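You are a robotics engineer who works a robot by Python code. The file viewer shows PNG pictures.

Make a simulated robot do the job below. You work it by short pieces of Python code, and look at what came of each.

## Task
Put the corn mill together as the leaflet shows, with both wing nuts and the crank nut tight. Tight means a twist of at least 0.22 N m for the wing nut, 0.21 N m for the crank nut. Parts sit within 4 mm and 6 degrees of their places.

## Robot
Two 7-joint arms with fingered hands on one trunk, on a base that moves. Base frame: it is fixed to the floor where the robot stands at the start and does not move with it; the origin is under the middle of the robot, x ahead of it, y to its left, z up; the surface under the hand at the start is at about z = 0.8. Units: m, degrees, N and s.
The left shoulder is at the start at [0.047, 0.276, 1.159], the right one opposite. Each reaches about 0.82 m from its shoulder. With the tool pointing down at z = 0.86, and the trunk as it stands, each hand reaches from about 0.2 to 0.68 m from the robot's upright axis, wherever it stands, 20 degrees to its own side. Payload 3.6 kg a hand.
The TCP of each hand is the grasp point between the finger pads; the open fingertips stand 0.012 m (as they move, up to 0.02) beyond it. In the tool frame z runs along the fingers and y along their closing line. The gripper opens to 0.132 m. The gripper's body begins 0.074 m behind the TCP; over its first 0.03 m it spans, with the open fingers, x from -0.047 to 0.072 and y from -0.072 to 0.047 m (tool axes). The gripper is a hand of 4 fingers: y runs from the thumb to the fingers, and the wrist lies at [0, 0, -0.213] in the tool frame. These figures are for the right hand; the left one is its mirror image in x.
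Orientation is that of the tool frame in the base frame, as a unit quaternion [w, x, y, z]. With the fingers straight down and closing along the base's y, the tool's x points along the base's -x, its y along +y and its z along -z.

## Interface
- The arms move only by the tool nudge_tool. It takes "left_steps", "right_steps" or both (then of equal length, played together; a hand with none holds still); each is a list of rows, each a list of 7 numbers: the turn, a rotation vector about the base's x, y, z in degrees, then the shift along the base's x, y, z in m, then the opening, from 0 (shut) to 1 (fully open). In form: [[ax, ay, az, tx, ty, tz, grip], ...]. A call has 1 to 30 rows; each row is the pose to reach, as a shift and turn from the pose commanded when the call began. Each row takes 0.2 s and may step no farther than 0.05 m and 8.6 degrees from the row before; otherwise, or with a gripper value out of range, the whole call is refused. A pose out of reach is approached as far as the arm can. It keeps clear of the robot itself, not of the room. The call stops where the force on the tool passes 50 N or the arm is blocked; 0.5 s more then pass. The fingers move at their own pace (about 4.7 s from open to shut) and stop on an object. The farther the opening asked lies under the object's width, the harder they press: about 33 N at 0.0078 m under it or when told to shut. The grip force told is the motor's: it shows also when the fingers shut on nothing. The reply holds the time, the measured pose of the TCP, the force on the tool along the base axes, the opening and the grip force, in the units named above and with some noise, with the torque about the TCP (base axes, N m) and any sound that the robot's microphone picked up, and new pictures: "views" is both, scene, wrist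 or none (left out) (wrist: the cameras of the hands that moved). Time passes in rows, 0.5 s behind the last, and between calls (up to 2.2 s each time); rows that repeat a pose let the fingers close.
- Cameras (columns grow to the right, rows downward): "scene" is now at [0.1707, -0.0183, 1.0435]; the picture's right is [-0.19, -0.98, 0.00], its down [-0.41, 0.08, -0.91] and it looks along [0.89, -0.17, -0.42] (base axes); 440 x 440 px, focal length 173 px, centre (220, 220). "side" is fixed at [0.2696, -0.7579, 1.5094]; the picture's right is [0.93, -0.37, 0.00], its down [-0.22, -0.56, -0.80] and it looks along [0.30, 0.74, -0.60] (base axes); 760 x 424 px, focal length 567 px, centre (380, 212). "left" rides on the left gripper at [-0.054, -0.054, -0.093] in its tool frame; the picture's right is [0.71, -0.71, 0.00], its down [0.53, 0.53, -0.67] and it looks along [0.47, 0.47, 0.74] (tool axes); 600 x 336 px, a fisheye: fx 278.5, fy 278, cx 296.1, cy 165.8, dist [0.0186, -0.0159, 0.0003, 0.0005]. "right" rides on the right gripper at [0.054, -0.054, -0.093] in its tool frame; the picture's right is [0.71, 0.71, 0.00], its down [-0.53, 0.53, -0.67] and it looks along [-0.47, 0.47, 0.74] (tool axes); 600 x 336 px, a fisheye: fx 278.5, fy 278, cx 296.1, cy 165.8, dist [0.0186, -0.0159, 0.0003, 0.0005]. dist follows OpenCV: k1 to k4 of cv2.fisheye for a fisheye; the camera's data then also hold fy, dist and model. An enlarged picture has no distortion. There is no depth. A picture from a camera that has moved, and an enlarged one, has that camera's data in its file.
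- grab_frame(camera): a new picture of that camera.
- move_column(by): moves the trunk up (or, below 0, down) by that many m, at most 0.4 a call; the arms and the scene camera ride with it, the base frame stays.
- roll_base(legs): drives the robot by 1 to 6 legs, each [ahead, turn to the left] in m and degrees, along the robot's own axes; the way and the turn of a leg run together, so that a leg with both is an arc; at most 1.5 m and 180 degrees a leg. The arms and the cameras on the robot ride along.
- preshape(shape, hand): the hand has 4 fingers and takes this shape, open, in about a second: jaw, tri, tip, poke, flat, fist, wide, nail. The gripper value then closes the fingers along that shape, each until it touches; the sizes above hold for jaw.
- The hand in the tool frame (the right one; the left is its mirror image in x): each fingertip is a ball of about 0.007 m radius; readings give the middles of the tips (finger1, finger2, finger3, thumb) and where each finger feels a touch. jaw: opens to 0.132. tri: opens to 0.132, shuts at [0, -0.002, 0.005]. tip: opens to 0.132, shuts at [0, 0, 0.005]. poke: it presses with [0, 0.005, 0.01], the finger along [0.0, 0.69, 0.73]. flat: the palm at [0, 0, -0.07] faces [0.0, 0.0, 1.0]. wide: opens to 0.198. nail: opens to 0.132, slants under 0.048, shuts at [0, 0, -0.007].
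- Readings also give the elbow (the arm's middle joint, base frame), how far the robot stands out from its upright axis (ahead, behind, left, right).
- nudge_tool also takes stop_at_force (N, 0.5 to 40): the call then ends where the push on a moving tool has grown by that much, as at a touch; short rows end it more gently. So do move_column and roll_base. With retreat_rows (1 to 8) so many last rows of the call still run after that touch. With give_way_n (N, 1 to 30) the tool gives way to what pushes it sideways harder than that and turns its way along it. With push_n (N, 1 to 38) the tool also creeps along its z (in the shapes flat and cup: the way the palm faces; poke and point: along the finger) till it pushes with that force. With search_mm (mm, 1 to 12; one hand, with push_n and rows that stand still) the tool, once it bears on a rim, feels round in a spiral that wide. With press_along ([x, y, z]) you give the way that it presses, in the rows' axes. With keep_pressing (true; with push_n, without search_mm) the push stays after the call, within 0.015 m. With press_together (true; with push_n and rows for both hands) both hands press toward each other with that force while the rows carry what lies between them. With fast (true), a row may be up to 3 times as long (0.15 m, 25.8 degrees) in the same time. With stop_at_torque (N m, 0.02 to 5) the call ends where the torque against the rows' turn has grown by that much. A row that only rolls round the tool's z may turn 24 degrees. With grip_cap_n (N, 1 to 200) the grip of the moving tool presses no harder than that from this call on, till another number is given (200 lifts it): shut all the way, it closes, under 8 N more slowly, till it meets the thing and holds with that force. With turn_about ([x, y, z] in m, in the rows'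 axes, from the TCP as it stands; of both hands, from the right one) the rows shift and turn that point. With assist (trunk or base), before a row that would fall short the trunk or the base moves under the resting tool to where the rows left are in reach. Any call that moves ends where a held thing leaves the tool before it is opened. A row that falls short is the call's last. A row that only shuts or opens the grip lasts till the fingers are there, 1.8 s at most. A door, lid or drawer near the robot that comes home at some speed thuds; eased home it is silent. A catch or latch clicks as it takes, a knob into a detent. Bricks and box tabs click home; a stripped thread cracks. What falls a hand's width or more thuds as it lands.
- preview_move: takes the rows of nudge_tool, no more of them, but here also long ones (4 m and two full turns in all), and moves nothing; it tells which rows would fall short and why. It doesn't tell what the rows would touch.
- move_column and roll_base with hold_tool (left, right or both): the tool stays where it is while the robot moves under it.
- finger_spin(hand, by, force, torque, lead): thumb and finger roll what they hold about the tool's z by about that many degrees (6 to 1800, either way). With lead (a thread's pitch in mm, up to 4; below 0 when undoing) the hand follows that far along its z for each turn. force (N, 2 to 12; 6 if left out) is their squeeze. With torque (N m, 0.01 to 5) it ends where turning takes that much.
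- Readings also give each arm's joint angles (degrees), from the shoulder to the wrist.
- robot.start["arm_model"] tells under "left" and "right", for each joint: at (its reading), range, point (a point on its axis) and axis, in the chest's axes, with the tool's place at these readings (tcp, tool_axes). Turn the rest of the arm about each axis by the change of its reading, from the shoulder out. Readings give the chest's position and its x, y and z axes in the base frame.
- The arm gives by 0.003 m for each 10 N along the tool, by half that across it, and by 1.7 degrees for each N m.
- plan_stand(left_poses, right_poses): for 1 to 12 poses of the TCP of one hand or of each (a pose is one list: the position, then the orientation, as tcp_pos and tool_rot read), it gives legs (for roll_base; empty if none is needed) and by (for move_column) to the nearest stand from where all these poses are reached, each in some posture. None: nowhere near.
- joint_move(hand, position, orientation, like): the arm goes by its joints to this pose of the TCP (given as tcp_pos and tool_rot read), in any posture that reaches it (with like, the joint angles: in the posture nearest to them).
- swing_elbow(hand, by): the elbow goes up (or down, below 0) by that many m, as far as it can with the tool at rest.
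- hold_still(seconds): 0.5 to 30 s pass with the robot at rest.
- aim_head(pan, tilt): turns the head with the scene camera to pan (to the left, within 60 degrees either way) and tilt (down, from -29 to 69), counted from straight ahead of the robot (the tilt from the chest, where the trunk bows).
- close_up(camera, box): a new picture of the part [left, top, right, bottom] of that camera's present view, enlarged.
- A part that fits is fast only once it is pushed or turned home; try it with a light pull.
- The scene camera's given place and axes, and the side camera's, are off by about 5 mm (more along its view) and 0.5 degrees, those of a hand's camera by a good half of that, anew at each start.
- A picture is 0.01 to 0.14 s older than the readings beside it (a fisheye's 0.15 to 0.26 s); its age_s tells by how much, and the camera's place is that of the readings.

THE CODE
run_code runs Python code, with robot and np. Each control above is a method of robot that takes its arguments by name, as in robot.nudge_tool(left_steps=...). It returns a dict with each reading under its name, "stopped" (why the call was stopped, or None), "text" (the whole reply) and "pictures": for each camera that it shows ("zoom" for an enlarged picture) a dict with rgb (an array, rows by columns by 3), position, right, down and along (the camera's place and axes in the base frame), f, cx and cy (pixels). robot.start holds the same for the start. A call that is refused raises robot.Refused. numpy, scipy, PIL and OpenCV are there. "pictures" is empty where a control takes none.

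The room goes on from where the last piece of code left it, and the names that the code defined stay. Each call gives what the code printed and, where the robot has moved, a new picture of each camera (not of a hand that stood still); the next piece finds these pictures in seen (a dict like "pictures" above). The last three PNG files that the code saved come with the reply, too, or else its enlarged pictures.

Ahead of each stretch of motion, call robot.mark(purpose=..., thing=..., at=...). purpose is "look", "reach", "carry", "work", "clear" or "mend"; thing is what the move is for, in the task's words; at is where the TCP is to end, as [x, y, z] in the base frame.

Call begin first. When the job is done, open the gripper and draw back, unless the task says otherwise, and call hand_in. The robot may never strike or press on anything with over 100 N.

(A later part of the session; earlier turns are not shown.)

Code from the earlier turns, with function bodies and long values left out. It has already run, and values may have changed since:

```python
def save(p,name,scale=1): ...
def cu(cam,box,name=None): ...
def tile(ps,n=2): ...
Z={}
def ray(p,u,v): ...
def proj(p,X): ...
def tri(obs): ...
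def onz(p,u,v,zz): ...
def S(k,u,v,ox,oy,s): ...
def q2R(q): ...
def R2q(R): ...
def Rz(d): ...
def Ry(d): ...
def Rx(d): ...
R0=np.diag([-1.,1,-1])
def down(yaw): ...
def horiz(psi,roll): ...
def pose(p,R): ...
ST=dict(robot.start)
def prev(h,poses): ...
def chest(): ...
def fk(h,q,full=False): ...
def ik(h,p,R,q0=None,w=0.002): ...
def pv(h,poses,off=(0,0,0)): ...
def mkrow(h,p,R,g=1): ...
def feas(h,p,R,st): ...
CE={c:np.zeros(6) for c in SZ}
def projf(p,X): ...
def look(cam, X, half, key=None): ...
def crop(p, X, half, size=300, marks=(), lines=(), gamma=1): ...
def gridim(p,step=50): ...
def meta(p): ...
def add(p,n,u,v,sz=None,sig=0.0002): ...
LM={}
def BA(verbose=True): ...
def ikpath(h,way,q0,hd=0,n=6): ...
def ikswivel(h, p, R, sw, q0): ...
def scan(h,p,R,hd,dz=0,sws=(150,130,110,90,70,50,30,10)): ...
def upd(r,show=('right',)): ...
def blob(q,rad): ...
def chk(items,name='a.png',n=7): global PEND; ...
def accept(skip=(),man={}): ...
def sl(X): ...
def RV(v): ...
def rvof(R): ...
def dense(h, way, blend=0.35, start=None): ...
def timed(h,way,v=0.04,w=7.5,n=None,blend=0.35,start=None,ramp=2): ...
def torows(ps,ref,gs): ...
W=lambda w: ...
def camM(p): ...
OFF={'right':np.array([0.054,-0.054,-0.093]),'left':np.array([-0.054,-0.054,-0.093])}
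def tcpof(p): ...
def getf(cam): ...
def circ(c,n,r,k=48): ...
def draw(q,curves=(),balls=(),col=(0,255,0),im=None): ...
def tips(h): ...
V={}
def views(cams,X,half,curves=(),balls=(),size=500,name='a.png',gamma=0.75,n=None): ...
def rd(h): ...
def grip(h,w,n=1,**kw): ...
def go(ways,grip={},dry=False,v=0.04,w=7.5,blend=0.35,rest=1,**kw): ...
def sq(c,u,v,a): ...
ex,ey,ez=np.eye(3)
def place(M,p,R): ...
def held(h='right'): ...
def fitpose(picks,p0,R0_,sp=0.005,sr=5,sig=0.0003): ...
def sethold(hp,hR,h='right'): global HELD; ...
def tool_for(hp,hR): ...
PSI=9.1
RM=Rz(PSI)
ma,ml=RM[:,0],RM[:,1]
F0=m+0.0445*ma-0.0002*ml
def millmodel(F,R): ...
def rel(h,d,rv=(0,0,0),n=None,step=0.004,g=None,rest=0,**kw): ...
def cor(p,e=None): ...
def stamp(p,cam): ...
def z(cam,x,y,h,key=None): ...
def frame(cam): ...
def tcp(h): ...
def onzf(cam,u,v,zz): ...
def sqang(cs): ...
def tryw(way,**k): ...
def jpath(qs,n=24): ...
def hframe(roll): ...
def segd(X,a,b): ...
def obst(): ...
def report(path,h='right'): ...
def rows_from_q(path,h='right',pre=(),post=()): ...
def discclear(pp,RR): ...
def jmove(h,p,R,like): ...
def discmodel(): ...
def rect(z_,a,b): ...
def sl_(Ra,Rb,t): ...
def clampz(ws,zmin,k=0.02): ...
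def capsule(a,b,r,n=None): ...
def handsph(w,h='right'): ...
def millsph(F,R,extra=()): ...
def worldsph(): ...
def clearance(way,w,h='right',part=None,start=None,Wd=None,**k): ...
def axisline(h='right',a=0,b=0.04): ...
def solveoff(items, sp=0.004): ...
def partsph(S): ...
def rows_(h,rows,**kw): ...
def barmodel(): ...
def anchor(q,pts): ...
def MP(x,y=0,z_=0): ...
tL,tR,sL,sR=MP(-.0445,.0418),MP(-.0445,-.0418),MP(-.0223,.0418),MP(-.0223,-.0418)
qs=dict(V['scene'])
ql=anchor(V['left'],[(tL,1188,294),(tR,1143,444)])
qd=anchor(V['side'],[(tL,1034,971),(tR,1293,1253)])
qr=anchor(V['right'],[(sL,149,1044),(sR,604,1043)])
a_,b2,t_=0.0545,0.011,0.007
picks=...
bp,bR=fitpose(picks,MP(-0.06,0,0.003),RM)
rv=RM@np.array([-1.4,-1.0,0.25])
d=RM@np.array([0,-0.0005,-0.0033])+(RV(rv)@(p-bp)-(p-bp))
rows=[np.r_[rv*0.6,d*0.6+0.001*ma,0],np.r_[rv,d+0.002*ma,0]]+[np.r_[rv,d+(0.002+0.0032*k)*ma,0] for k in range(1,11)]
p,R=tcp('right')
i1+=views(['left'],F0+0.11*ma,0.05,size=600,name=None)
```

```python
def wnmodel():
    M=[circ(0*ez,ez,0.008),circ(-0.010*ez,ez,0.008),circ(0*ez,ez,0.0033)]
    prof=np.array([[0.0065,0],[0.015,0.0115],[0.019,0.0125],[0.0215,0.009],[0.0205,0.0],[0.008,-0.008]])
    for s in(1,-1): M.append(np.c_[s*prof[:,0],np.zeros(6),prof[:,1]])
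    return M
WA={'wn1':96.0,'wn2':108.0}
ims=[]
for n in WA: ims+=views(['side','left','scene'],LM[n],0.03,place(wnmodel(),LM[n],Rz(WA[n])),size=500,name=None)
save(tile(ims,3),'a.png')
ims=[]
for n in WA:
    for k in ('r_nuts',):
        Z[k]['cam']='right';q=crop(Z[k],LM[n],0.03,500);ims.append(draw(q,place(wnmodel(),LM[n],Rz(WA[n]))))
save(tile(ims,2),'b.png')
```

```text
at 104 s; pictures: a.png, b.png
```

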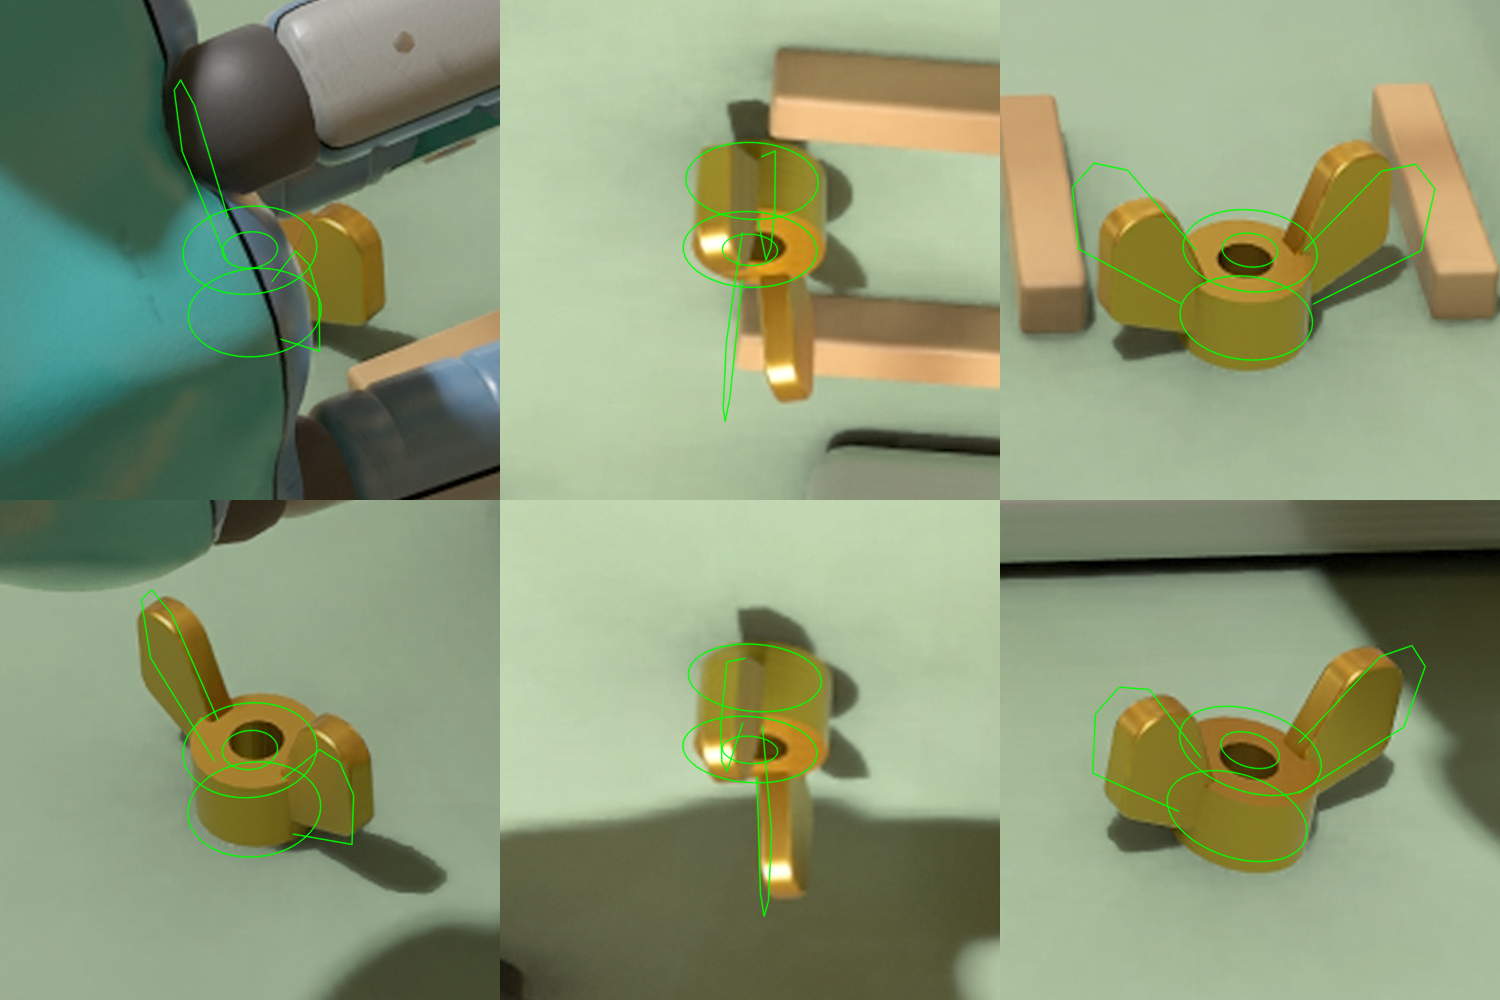

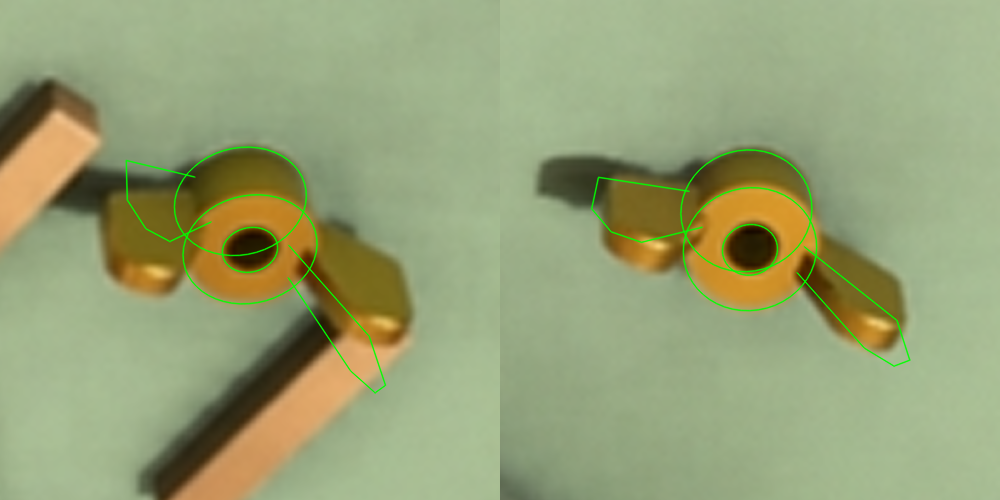

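```python
for n,(a,b) in {'wn1':((143,282),(386,331)),'wn2':((147,257),(378,336))}.items():
    c=cor(crop(Z['r_nuts'],LM[n],0.03,500));A=onz(c,*a,LM[n][2]+0.011);B=onz(c,*b,LM[n][2]+0.011)
    WA[n]=np.degrees(np.arctan2(*(B-A)[[1,0]]));print(n,WA[n],np.linalg.norm(B-A),(A+B)/2-LM[n])
def wnmodel():
    M=[circ(0*ez,ez,0.008),circ(-0.010*ez,ez,0.008),circ(0*ez,ez,0.0033)]
    prof=np.array([[0.0065,0],[0.013,0.0105],[0.016,0.012],[0.019,0.009],[0.0185,0.0],[0.008,-0.007]])
    for s in(1,-1): M.append(np.c_[s*prof[:,0],np.zeros(6),prof[:,1]])
    return M
def handsph(w,h='right'):
    r=w/2+0.007;xs=[0.008,0.018,0.032,0.073]
    pk=(np.interp(r,xs,[0.04,0.046,0.055,0.064]),np.interp(r,xs,[-0.03,-0.031,-0.035,-0.042]));dk=(np.interp(r,xs,[0.023,0.032,0.046,0.075]),np.interp(r,xs,[-0.005,-0.005,-0.007,-0.013]))
    S=[]
    for d in (ex,ey,-ex,-ey):
        f=lambda t:d*t[0]+ez*t[1]
        S+=[capsule(f((r,0.005)),f(dk),0.008),capsule(f(dk),f(pk),0.009),capsule(f(pk),f((0.035,-0.07)),0.011)]
    o=OFF[h]
    S+=[capsule([0,0,-0.115],[0,0,-0.17],0.035),capsule([0,0,-0.213],[0,0,-0.214],0.062),capsule(o*[1.0,1.0,1.0],o*[1.1,1.1,1.1],0.02)]
    for zz in(-0.084,-0.094,-0.104): S+=[np.c_[circ(zz*ez,ez,0.037,20),np.full(21,0.01)]]
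    return np.vstack(S)
MEXTRA=[capsule([-0.01,0,0],[-0.009,0,0],0.0125),capsule([-0.03,0,0],[-0.035,0,0],0.0095)]+[capsule([-0.026,-0.051,s*0.007],[-0.026,0.051,s*0.007],0.0045) for s in(1,0,-1)]
p,R=tcp('right')
N2=LM['wn2'];Rn=down(WA['wn2']-180-225);Gn=N2+0.0035*ez
pa=p-0.025*ma
way=[(pa,R),(np.array([0.445,-0.10,0.905]),sl_(R,Rn,0.45)),(Gn+[-0.025,-0.008,0.05],sl_(R,Rn,0.95)),(Gn+[-0.012,-0.004,0.033],Rn)]
clearance(way,0.027);go({'right':way},dry=True)
clearance([(Gn+0.018*ez,Rn),(Gn,Rn)],0.027,start=way[-1])
scan('right',Gn,Rn,0,0,(110,90,70,60,50))
```

```text
wn1 121.32049244387754 0.03029790981328163 [-0.0002  0.0006  0.011 ]
wn2 114.75470653338566 0.029424602216948606 [-0.0005  0.0011  0.011 ]
clear [4, 12, 16, 17, 17, 18, 20, 22, 24, 25, 26, 27, 28, 27, 27, 26, 26, 26, 26, 26, 28, 30, 31, 27, 18, 13] zmin 0.847
18 rows: right hand would fall short: row 11, 12, 13, 14, 15, 16, 17, 18 (row 11: the arm would meet the robot's body; short by 0.004 m and 5.0 degrees; another posture of the arm reaches the last pose; with assist the robot looks for a place from which the rows are in reach)
clear [9, 2, 8, 12] zmin 0.814
   110 [ 75.  55. -86. 114.  80. -73. -66.] OK [ 0.43 -0.35  1.13]
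   90 [ 57.  50. -63. 113.  71. -90. -70.] OK [ 0.41 -0.37  1.05]
   70 [  43.   41.  -44.  113.   61. -106.  -77.] OK [ 0.38 -0.35  0.98]
   60 [  38.   35.  -36.  112.   54. -113.  -82.] OK [ 0.36 -0.34  0.94]
   50 [  34.   28.  -29.  112.   46. -119.  -88.] -- [ 0.34 -0.32  0.92]
at 104 s; pictures: scene, side
```

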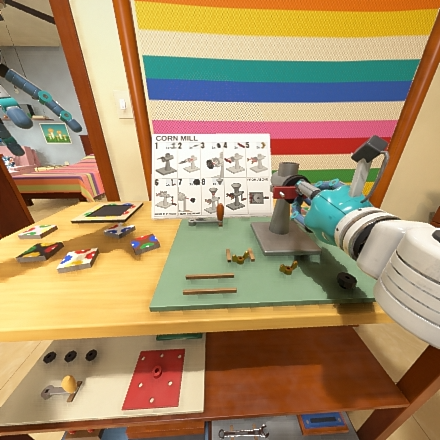

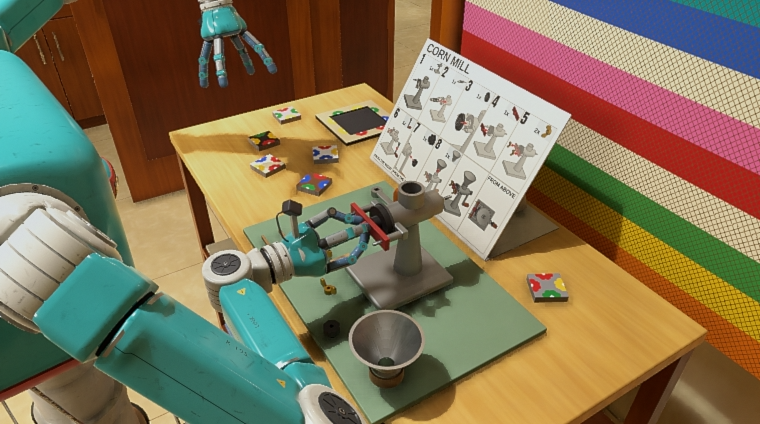

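```python
def pr(pitch,roll,yaw=0): return Rz(PSI+yaw)@Ry(pitch)@Ry(-90)@R0@Rz(-135+roll)
Rn=down(WA['wn2']+90-225)
rl=PSI-(WA['wn2']+90-360);print(rl,rvof(pr(90,rl)@Rn.T))
E=Gn+[-0.012,-0.004,0.033]
opts={}
for nm,(r1,r2) in {'a':(0.1,0.5),'b':(0.25,0.7),'c':(0.0,0.25)}.items():
    opts[nm]=[(pa,R),(np.array([0.455,-0.10,0.905]),pr(40,rl*r1)),(Gn+[-0.02,-0.008,0.055],pr(80,rl*r2)),(E,Rn)]
    print(nm);clearance(opts[nm],0.027);go({'right':opts[nm]},dry=True,w=8.3)
clearance([(Gn+[-0.002,-0.001,0.015],Rn),(Gn,Rn)],0.027,start=(E,Rn))
```

```text
164.34529346661432 [0. 0. 0.]
a
clear [4, 12, 14, 15, 16, 18, 20, 20, 21, 22, 22, 23, 22, 22, 22, 22, 21, 20, 20, 20, 21, 23, 25, 28, 30, 33, 36, 34, 32, 30, 28, 26, 24, 23, 22, 20, 18, 17, 16, 15, 13, 13, 13] zmin 0.847
27 rows: right hand would fall short: row 11, 12, 13, 14, 15, 16, 17, 18, 19, 20, 21, 22, 23, 24, 25, 26, 27 (row 11: the arm would meet the robot's body; short by 0.004 m and 8.0 degrees; another posture of the arm reaches the last pose; with assist the robot looks for a place from which the rows are in reach)
b
clear [4, 12, 14, 15, 15, 15, 15, 15, 17, 17, 16, 16, 16, 17, 18, 19, 20, 20, 20, 22, 23, 25, 28, 31, 33, 31, 30, 28, 27, 26, 26, 26, 26, 26, 23, 21, 19, 16, 14, 13, 13] zmin 0.847
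26 rows: every row is in reach
c
clear [4, 12, 14, 14, 15, 17, 20, 21, 23, 24, 25, 24, 23, 21, 20, 20, 20, 21, 22, 24, 25, 27, 28, 28, 28, 29, 29, 30, 29, 27, 26, 25, 24, 22, 22, 21, 19, 18, 18, 16, 16, 15, 14, 13, 13, 13, 13] zmin 0.847
29 rows: right hand would fall short: row 8, 9, 10, 11, 12, 13, 14, 15, 16, 17, 18, 19, 20, 21, 22, 23, 24, 25, 26, 27, 28, 29 (row 8: joint 6, 7 at its end (1 is at the shoulder); short by 0.002 m and 3.0 degrees; another posture of the arm reaches the last pose; with assist the robot looks for a place from which the rows are in reach)
clear [10, 4, 8, 12] zmin 0.814
at 104 s; pictures: scene, side
```

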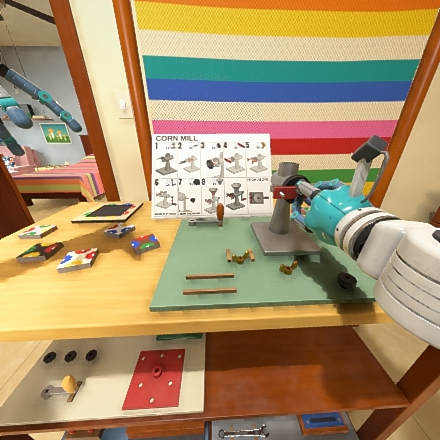

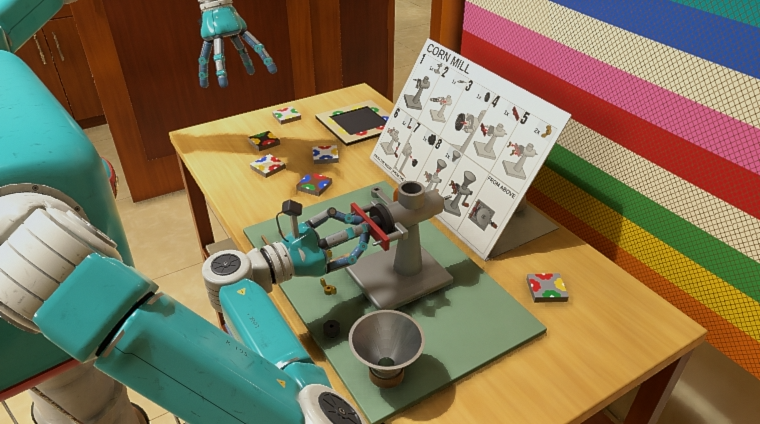

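```python
robot.mark(purpose='clear',thing='red bar',at=pa.tolist())
rows_('right',[np.r_[0,0,0,-0.001*ma,0],np.r_[0,0,0,-0.001*ma,W(0.028)]])
robot.mark(purpose='reach',thing='wing nut',at=Gn.tolist())
if go({'right':opts['b']},dry=True,w=8.3): go({'right':opts['b']},w=8.3,rest=2)
print(tcp('right')[0]-N2,ST['right_elbow'])
views(['scene','left','right'],N2+0.008*ez,0.04,place(wnmodel(),N2,Rz(WA['wn2']))+[axisline()],balls=tips('right'),size=600);
views(['left'],F0-0.05*ma,0.07,name='b.png');
```

```text
t 105.2 stopped: None | right_touch: [-, [0.0043, 0.0197, 0.0127], -, -] / right joints allow a turn about the tool's z of: [290.0, -60.0]
  right [ 0.4937 -0.1009  0.9514] z [0.985 0.17  0.018] x [ 0.104 -0.683  0.723] F [-1.4, 0.4, 0.7] T [0.02, -0.04, -0.02] w 0.0282 g 0.0 q [30.3, 49.8, -67.9, 135.2, -48.0, -92.2, -139.3]
  tips [[0.0207, 0.0008, 0.0052], [-0.0001, 0.0207, 0.0052], [-0.0204, 0.0, 0.0059], [-0.0005, -0.0198, 0.0052]]
26 rows: every row is in reach
t 111.5 stopped: None | left_mean force: [0.31, -0.26, -0.16] / right_mean force: [0.04, -0.17, -0.13] / right joints allow a turn about the tool's z of: [160.0, -190.0]
  right [ 0.4315 -0.0835  0.8591] z [-0.003  0.003 -1.   ] x [-0.937  0.349  0.004] F [0.5, 0.4, 0.5] T [0.01, 0.01, -0.01] w 0.029 g 0.1 q [53.7, 49.4, -53.5, 117.7, 71.9, -98.6, 20.6]
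  miss [ 0.5 -0.8 -0.5] [ 0.18  0.16 -0.16]
[-0.0115 -0.0048  0.036 ] [0.4071, -0.3729, 1.0399]
at 112 s; pictures: scene, right, side, a.png, b.png
```

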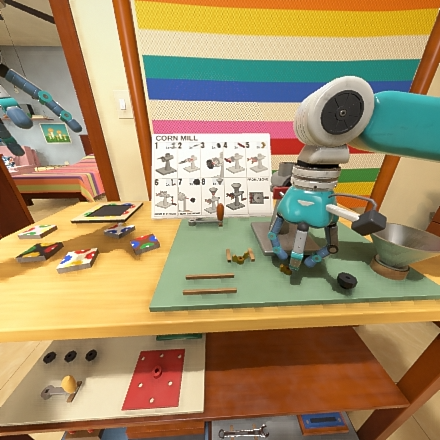

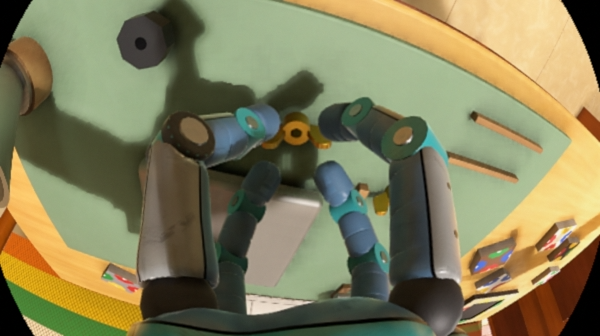

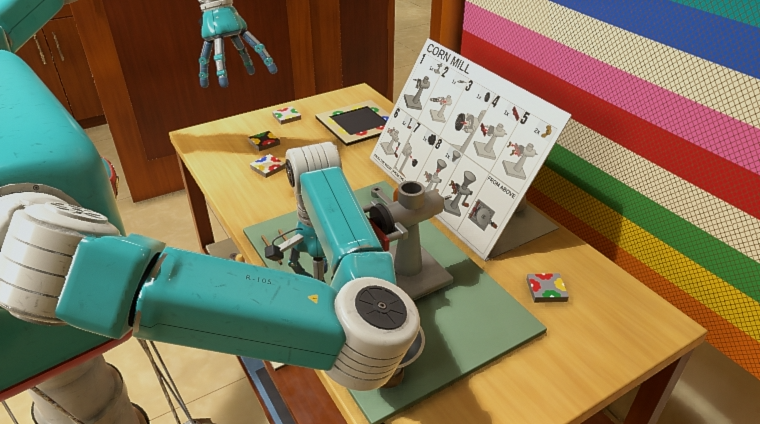

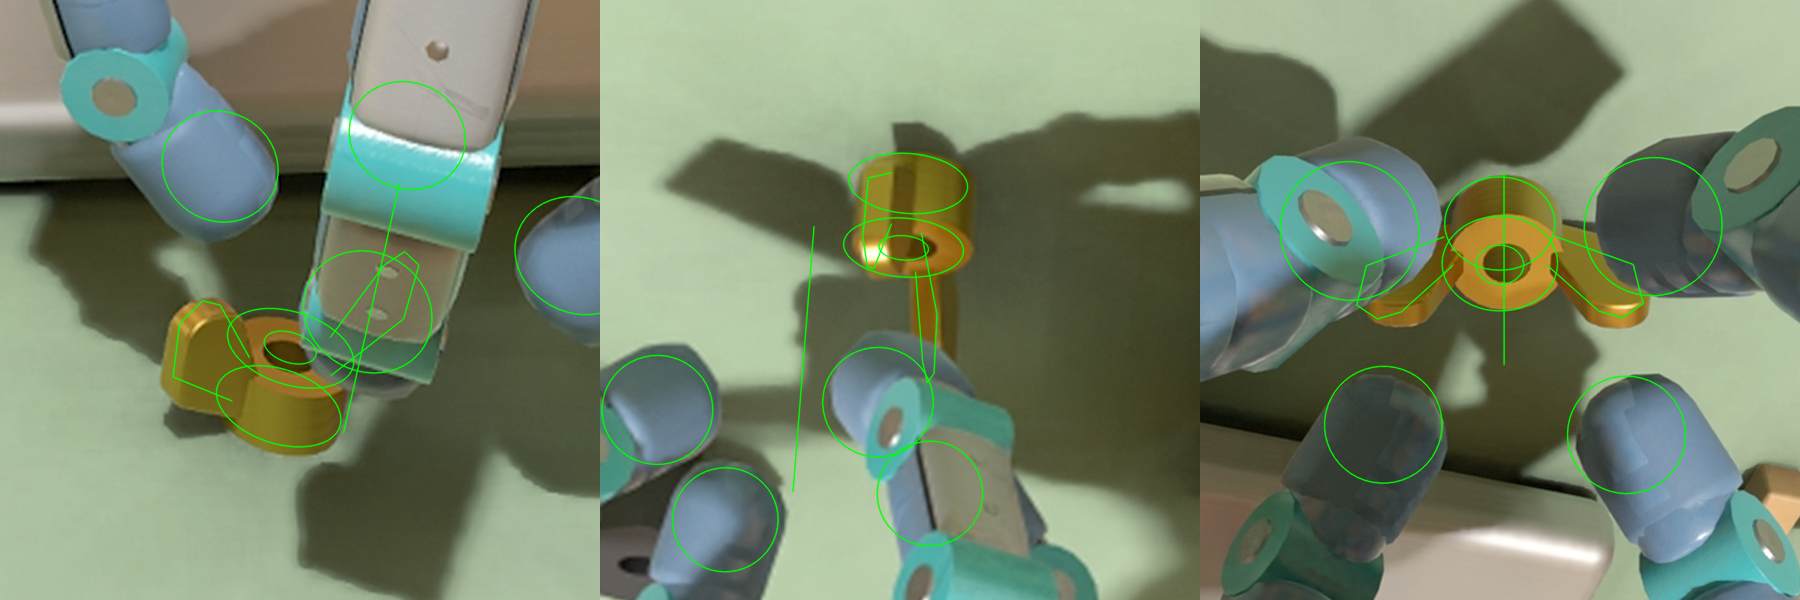

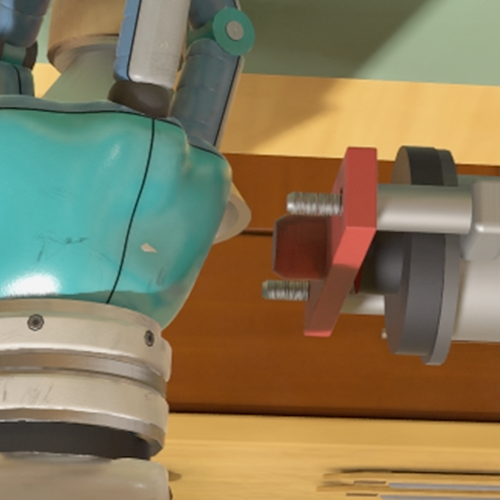

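```python
go({'right':[(Gn+[-0.002,-0.001,0.016],Rn),(Gn,Rn)]},v=0.005,stop_at_force=3)
p,R=tcp('right');print(p-N2)
views(['scene','left','right'],N2,0.035,place(wnmodel(),N2,Rz(WA['wn2']))+[axisline(b=0.012),p+0.0035*R[:,2]],balls=tips('right'),size=600);
```

```text
t 114.0 stopped: None | right joints allow a turn about the tool's z of: [160.0, -190.0]
  right [ 0.4448 -0.0781  0.826 ] z [-0.002  0.004 -1.   ] x [-0.938  0.346  0.003] F [0.3, -0.9, 0.2] T [0.03, -0.02, -0.02] w 0.029 g 0.0 q [51.9, 47.5, -55.9, 112.8, 68.0, -95.2, 17.2]
  miss [ 1.8  0.6 -0.6] [ 0.2   0.12 -0.02]
[0.0018 0.0006 0.0029]
at 114 s; pictures: scene, right, side, a.png
```

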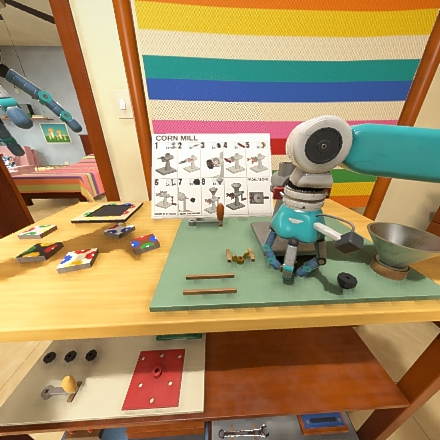

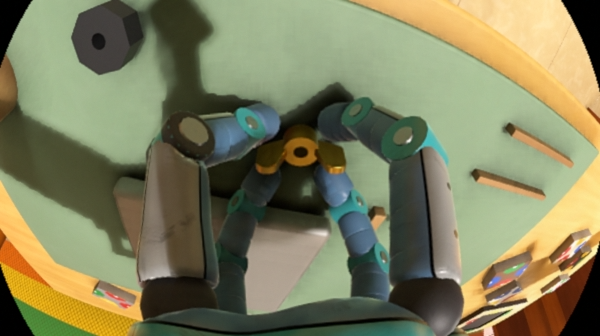

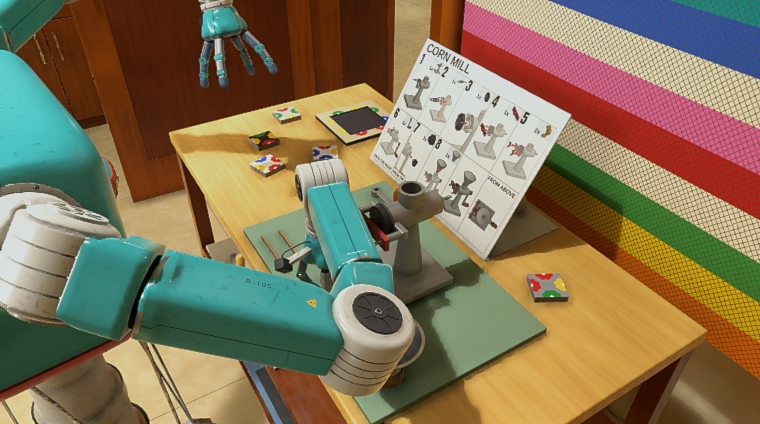

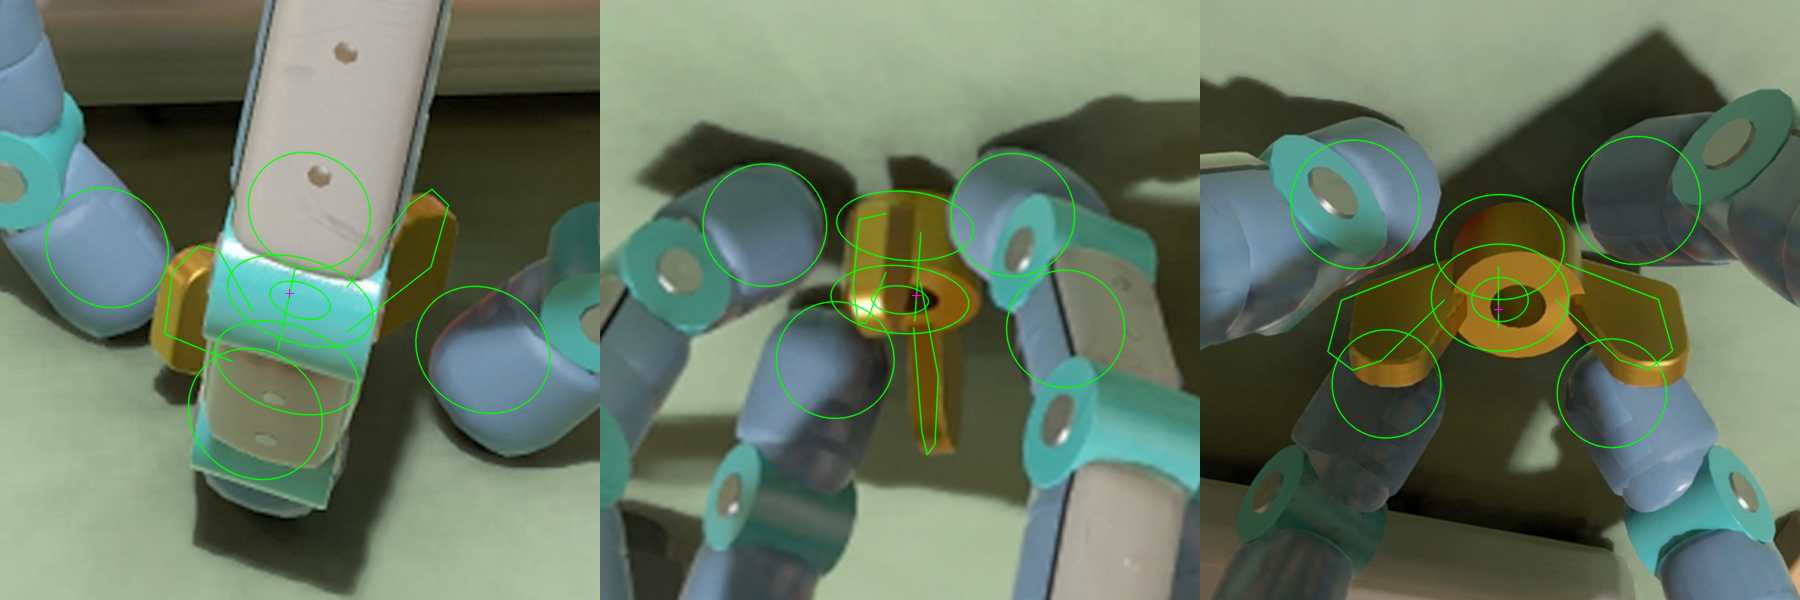

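```python
CE['right']=CE['right']+np.array([0,0,0,-0.0012,0,0])
d=0.0011*(Rz(WA['wn2'])@ex)
rows_('right',[np.r_[0,0,0,d,W(0.026)],np.r_[0,0,0,d,0]])
p,R=tcp('right');sethold(p+0.0032*R[:,2],Rz(WA['wn2']))
views(['scene','left','right'],N2,0.035,place(wnmodel(),*held()),size=600);
WNS=partsph([capsule([0,0,-0.003],[0,0,-0.002],0.008),capsule([-0.015,0,0.005],[0.015,0,0.005],0.005)])
RH=pr(0,0);P1=tR-(0.0132+0.008)*ma
for nm,tgt in(('R',tR),('L',tL)):
    P1=tgt-(0.0132+0.008)*ma
    opts[nm]=[(p+[-0.001,0,0.012],R),(p+[-0.022,-0.008,0.045],pr(84,rl*0.8)),(np.array([0.45,(-0.10+P1[1])/2,0.905]),pr(40,rl*0.25)),(P1,RH)]
    clearance(opts[nm],0.016,part=WNS);go({'right':opts[nm]},dry=True,w=8.3)
```

```text
t 115.1 stopped: None | right_touch: [[0.0075, 0.0018, 0.0047], [0.0005, 0.0058, 0.0048], [-0.0079, -0.0009, 0.0063], [0.0003, -0.0096, 0.0055]] / right joints allow a turn about the tool's z of: [160.0, -190.0]
  right [ 0.4441 -0.0766  0.8279] z [ 0.002  0.003 -1.   ] x [-0.939  0.345 -0.001] F [0.2, -1.4, 4.0] T [0.0, -0.04, 0.0] w 0.0238 g 4.7 q [52.2, 47.4, -55.8, 112.9, 68.1, -95.4, 17.4]
  tips [[0.0106, -0.0007, 0.0011], [0.0004, 0.0098, 0.0016], [-0.0114, 0.0, 0.002], [-0.0002, -0.0152, 0.003]]
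clear [6, 3, 6, 11, 16, 20, 23, 27, 28, 28, 29, 30, 31, 33, 34, 36, 37, 38, 35, 34, 32, 31, 30, 30, 30, 29, 28, 26, 25, 24, 23, 22, 22, 21, 17, 14, 12, 9, 7, 6] zmin 0.82
25 rows: right hand would fall short: row 17, 18, 19, 20, 21, 22, 23, 24, 25 (row 17: joint 3, 4 at its end (1 is at the shoulder); short by 0.005 m and 5.0 degrees; another posture of the arm reaches the last pose; with assist the robot looks for a place from which the rows are in reach)
clear [6, 3, 6, 11, 16, 20, 23, 26, 27, 27, 28, 29, 31, 33, 35, 37, 35, 32, 30, 28, 27, 27, 27, 28, 27, 25, 23, 21, 19, 17, 16, 15, 15, 13, 11, 10, 10, 8, 7, 6] zmin 0.82
25 rows: right hand would fall short: row 24, 25 (row 24: the arm would meet the robot's body; short by 0.004 m and 4.0 degrees; another posture of the arm reaches the last pose; with assist the robot looks for a place from which the rows are in reach)
at 115 s; pictures: scene, right, side, a.png
```

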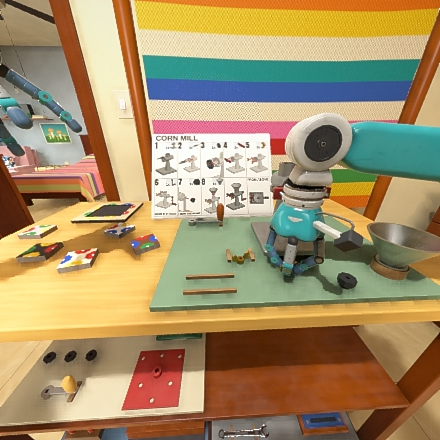

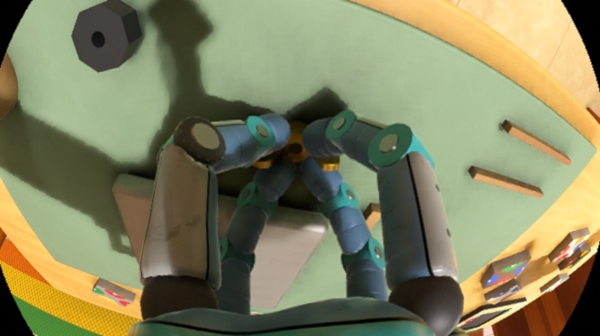

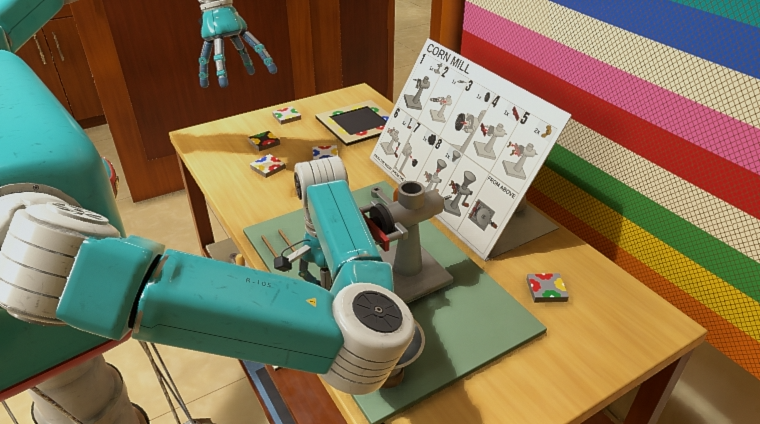

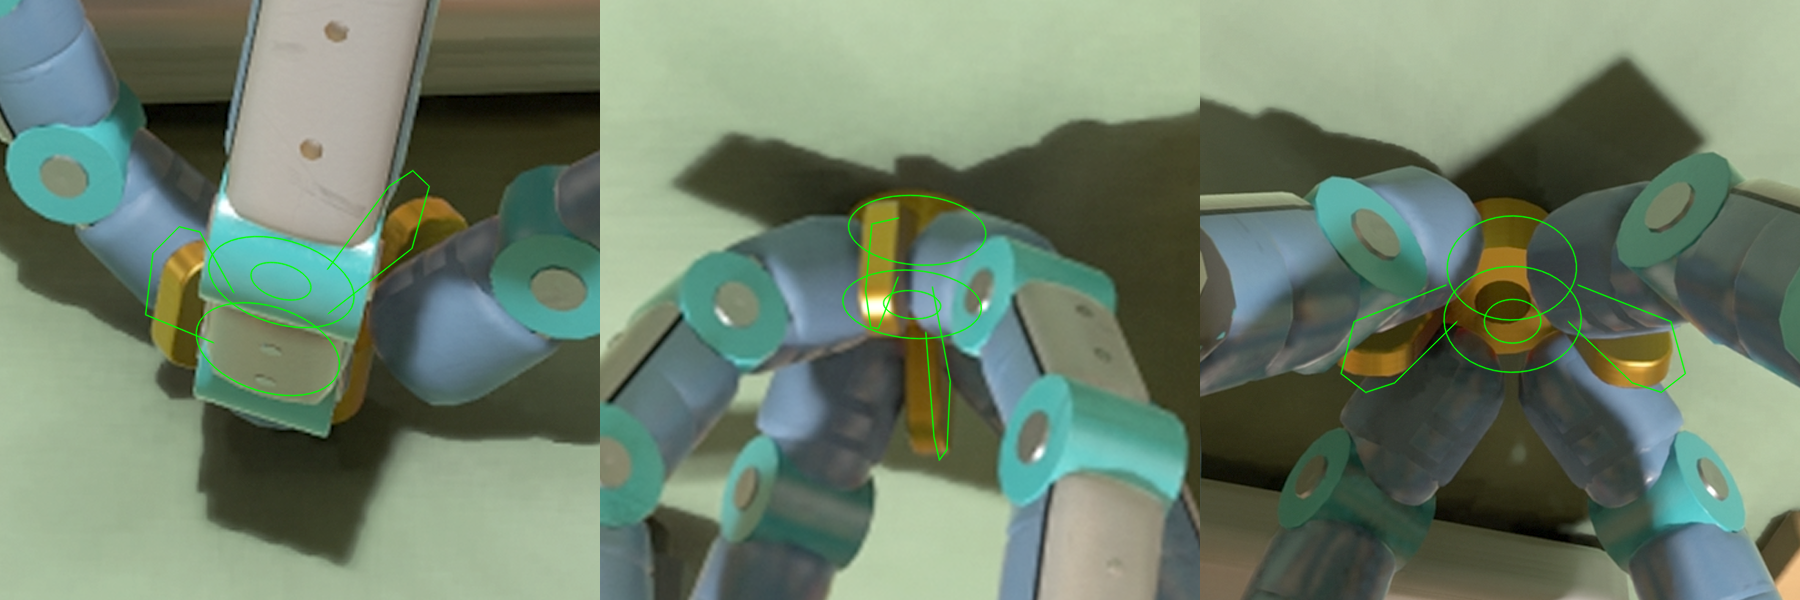

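```python
robot.mark(purpose='mend',thing='wing nut',at=(Gn-0.002*ez).tolist())
rows_('right',[np.r_[0,0,0,0,0,0,W(0.025)]]*3)
r=rel('right',-0.004*ez,step=0.001,stop_at_force=2,rest=1)
print(ST['right_fingertips'],tcp('right')[0]-N2)
p,R=tcp('right')
views(['scene','left','right'],N2,0.035,[axisline(b=0.012),p+0.0025*R[:,2]],balls=tips('right'),size=600);
```

```text
t 115.8 stopped: None | left_mean force: [-0.1, 0.27, 0.06] / right_mean force: [0.08, 0.05, 3.66] / right_touch: [[0.008, 0.0011, 0.0044], [-0.0001, 0.0059, 0.0049], [-0.0079, -0.0009, 0.0042], -] / right joints allow a turn about the tool's z of: [160.0, -190.0]
  right [ 0.4428 -0.0774  0.8277] z [ 0.001  0.004 -1.   ] x [-0.938  0.347  0.001] F [-0.1, 0.0, 2.5] T [-0.02, 0.03, -0.01] w 0.0249 g 0.1 q [52.2, 47.4, -55.9, 112.9, 68.1, -95.4, 17.4]
  tips [[0.0124, -0.0001, 0.0025], [-0.0004, 0.0119, 0.0018], [-0.0125, -0.0006, 0.0024], [-0.0002, -0.016, 0.0032]]
t 117.1 stopped: stopped in row 4 (right hand): the force on the tool changed by as much as was asked; the commanded pose now lies on the row's line, as far along as the tool got | right_touch: [[0.0084, -0.0012, 0.0037], -, [-0.0081, -0.002, 0.0046], [0.0001, -0.0111, 0.0047]] / right joints allow a turn about the tool's z of: [160.0, -190.0] / stopped in row 4 (right hand): the force on the tool changed by as much as was asked; the commanded pose now lies on the row's line, as far along as the tool got
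  right [ 0.4422 -0.0762  0.8259] z [-0.     0.003 -1.   ] x [-0.938  0.347  0.002] F [-0.4, -0.2, 0.0] T [0.0, -0.01, -0.02] w 0.0254 g 0.0 q [52.1, 47.2, -56.0, 112.7, 68.0, -95.3, 17.4]
[[0.0131, -0.0007, 0.0024], [-0.0004, 0.0119, 0.0018], [-0.0126, -0.0002, 0.0035], [-0.0002, -0.016, 0.0032]] [-0.0007  0.0025  0.0028]
at 117 s; pictures: scene, side, a.png
```

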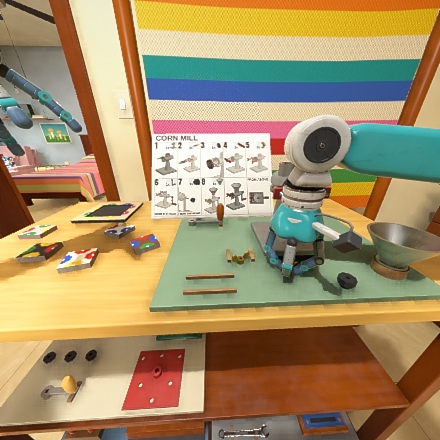

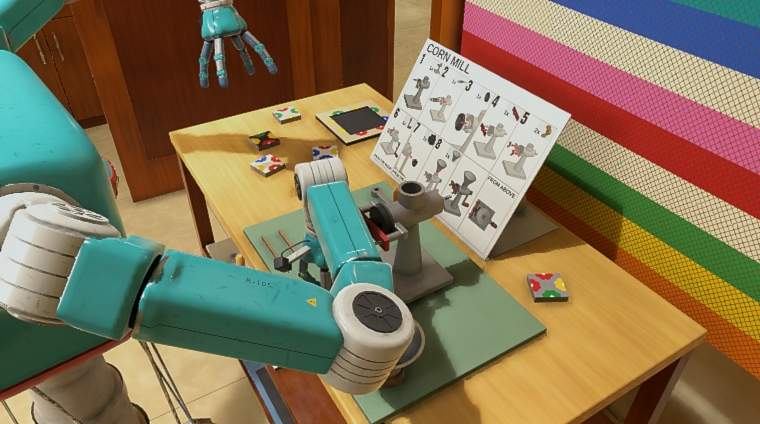

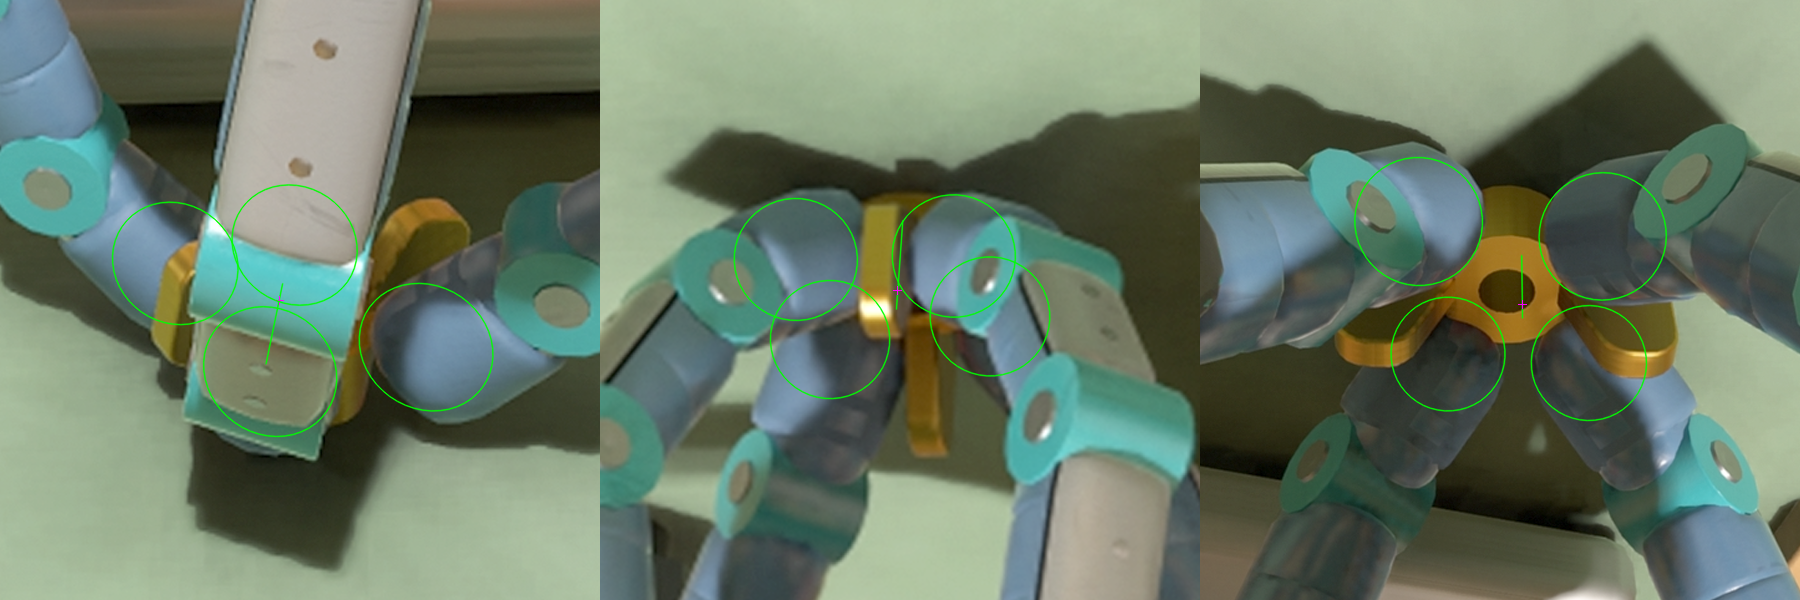

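```python
rows_('right',[np.r_[0,0,0,0,0,0,W(0.034)]]*2)
```

```text
t 118.2 stopped: None | left_mean force: [-0.19, 0.03, -0.27] / right_mean force: [-0.25, 0.07, 0.18] / right joints allow a turn about the tool's z of: [160.0, -190.0]
  right [ 0.4426 -0.0775  0.8266] z [-0.002  0.003 -1.   ] x [-0.938  0.348  0.003] F [0.0, -0.4, -0.6] T [0.01, -0.02, 0.03] w 0.0326 g 0.1 q [52.1, 47.3, -56.0, 112.7, 68.0, -95.3, 17.3]
  tips [[0.0234, -0.0003, 0.0048], [0.001, 0.0232, 0.0053], [-0.0231, 0.0, 0.0054], [-0.0009, -0.0227, 0.0055]]
at 118 s; pictures: scene, right, side
```

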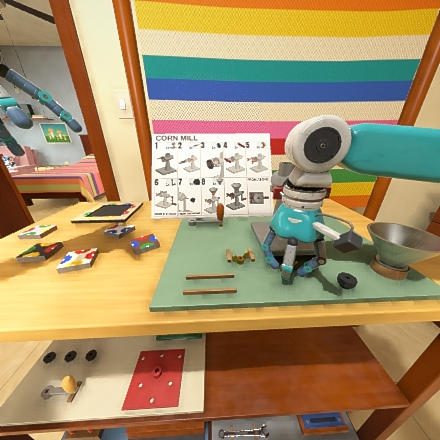

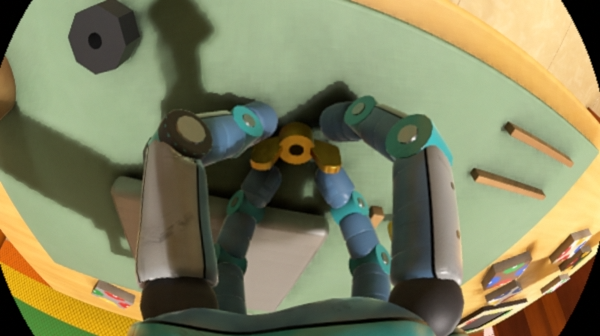

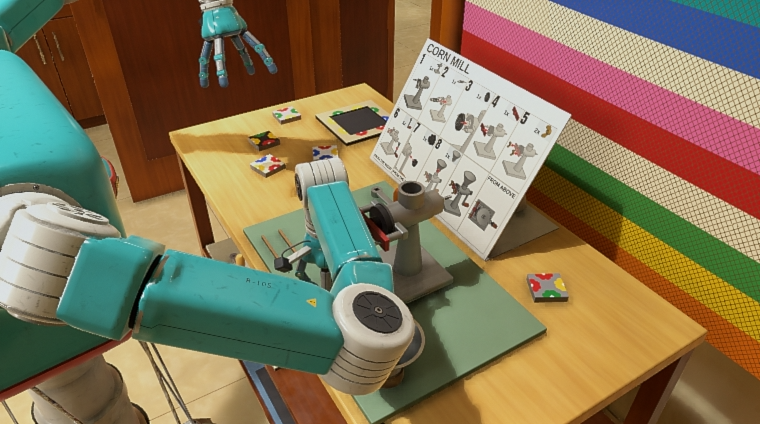

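```python
d=-0.0007*(Rz(WA['wn2'])@ex)+0.0003*(Rz(WA['wn2']+90)@ex)
r=rows_('right',[np.r_[0,0,0,d*min(1,k)-0.001*k*ez,W(0.023)] for k in (0.5,1,2,3,4,4)],stop_at_force=2.5)
p,R=tcp('right');print(p-N2)
views(['scene','left','right'],N2,0.035,[axisline(b=0.012),p+0.002*R[:,2]],balls=tips('right'),size=600);
```

```text
t 119.7 stopped: stopped in row 4 (right hand): the force on the tool changed by as much as was asked; the commanded pose now lies on the row's line, as far along as the tool got | right_touch: [[0.0175, -0.0012, 0.0118], [-0.0005, 0.0168, 0.0129], -, -] / right joints allow a turn about the tool's z of: [160.0, -190.0] / stopped in row 4 (right hand): the force on the tool changed by as much as was asked; the commanded pose now lies on the row's line, as far along as the tool got
  right [ 0.4434 -0.0786  0.8247] z [-0.001  0.002 -1.   ] x [-0.938  0.347  0.002] F [-0.1, -0.3, 1.4] T [0.02, 0.01, 0.02] w 0.0231 g 0.1 q [51.9, 47.3, -56.0, 112.7, 67.9, -95.2, 17.3]
  tips [[0.0184, 0.0001, 0.0049], [0.0007, 0.0179, 0.0048], [-0.0184, 0.0002, 0.0045], [-0.0005, -0.0175, 0.0049]]
[0.0004 0.0001 0.0016]
at 120 s; pictures: scene, right, side, a.png
```

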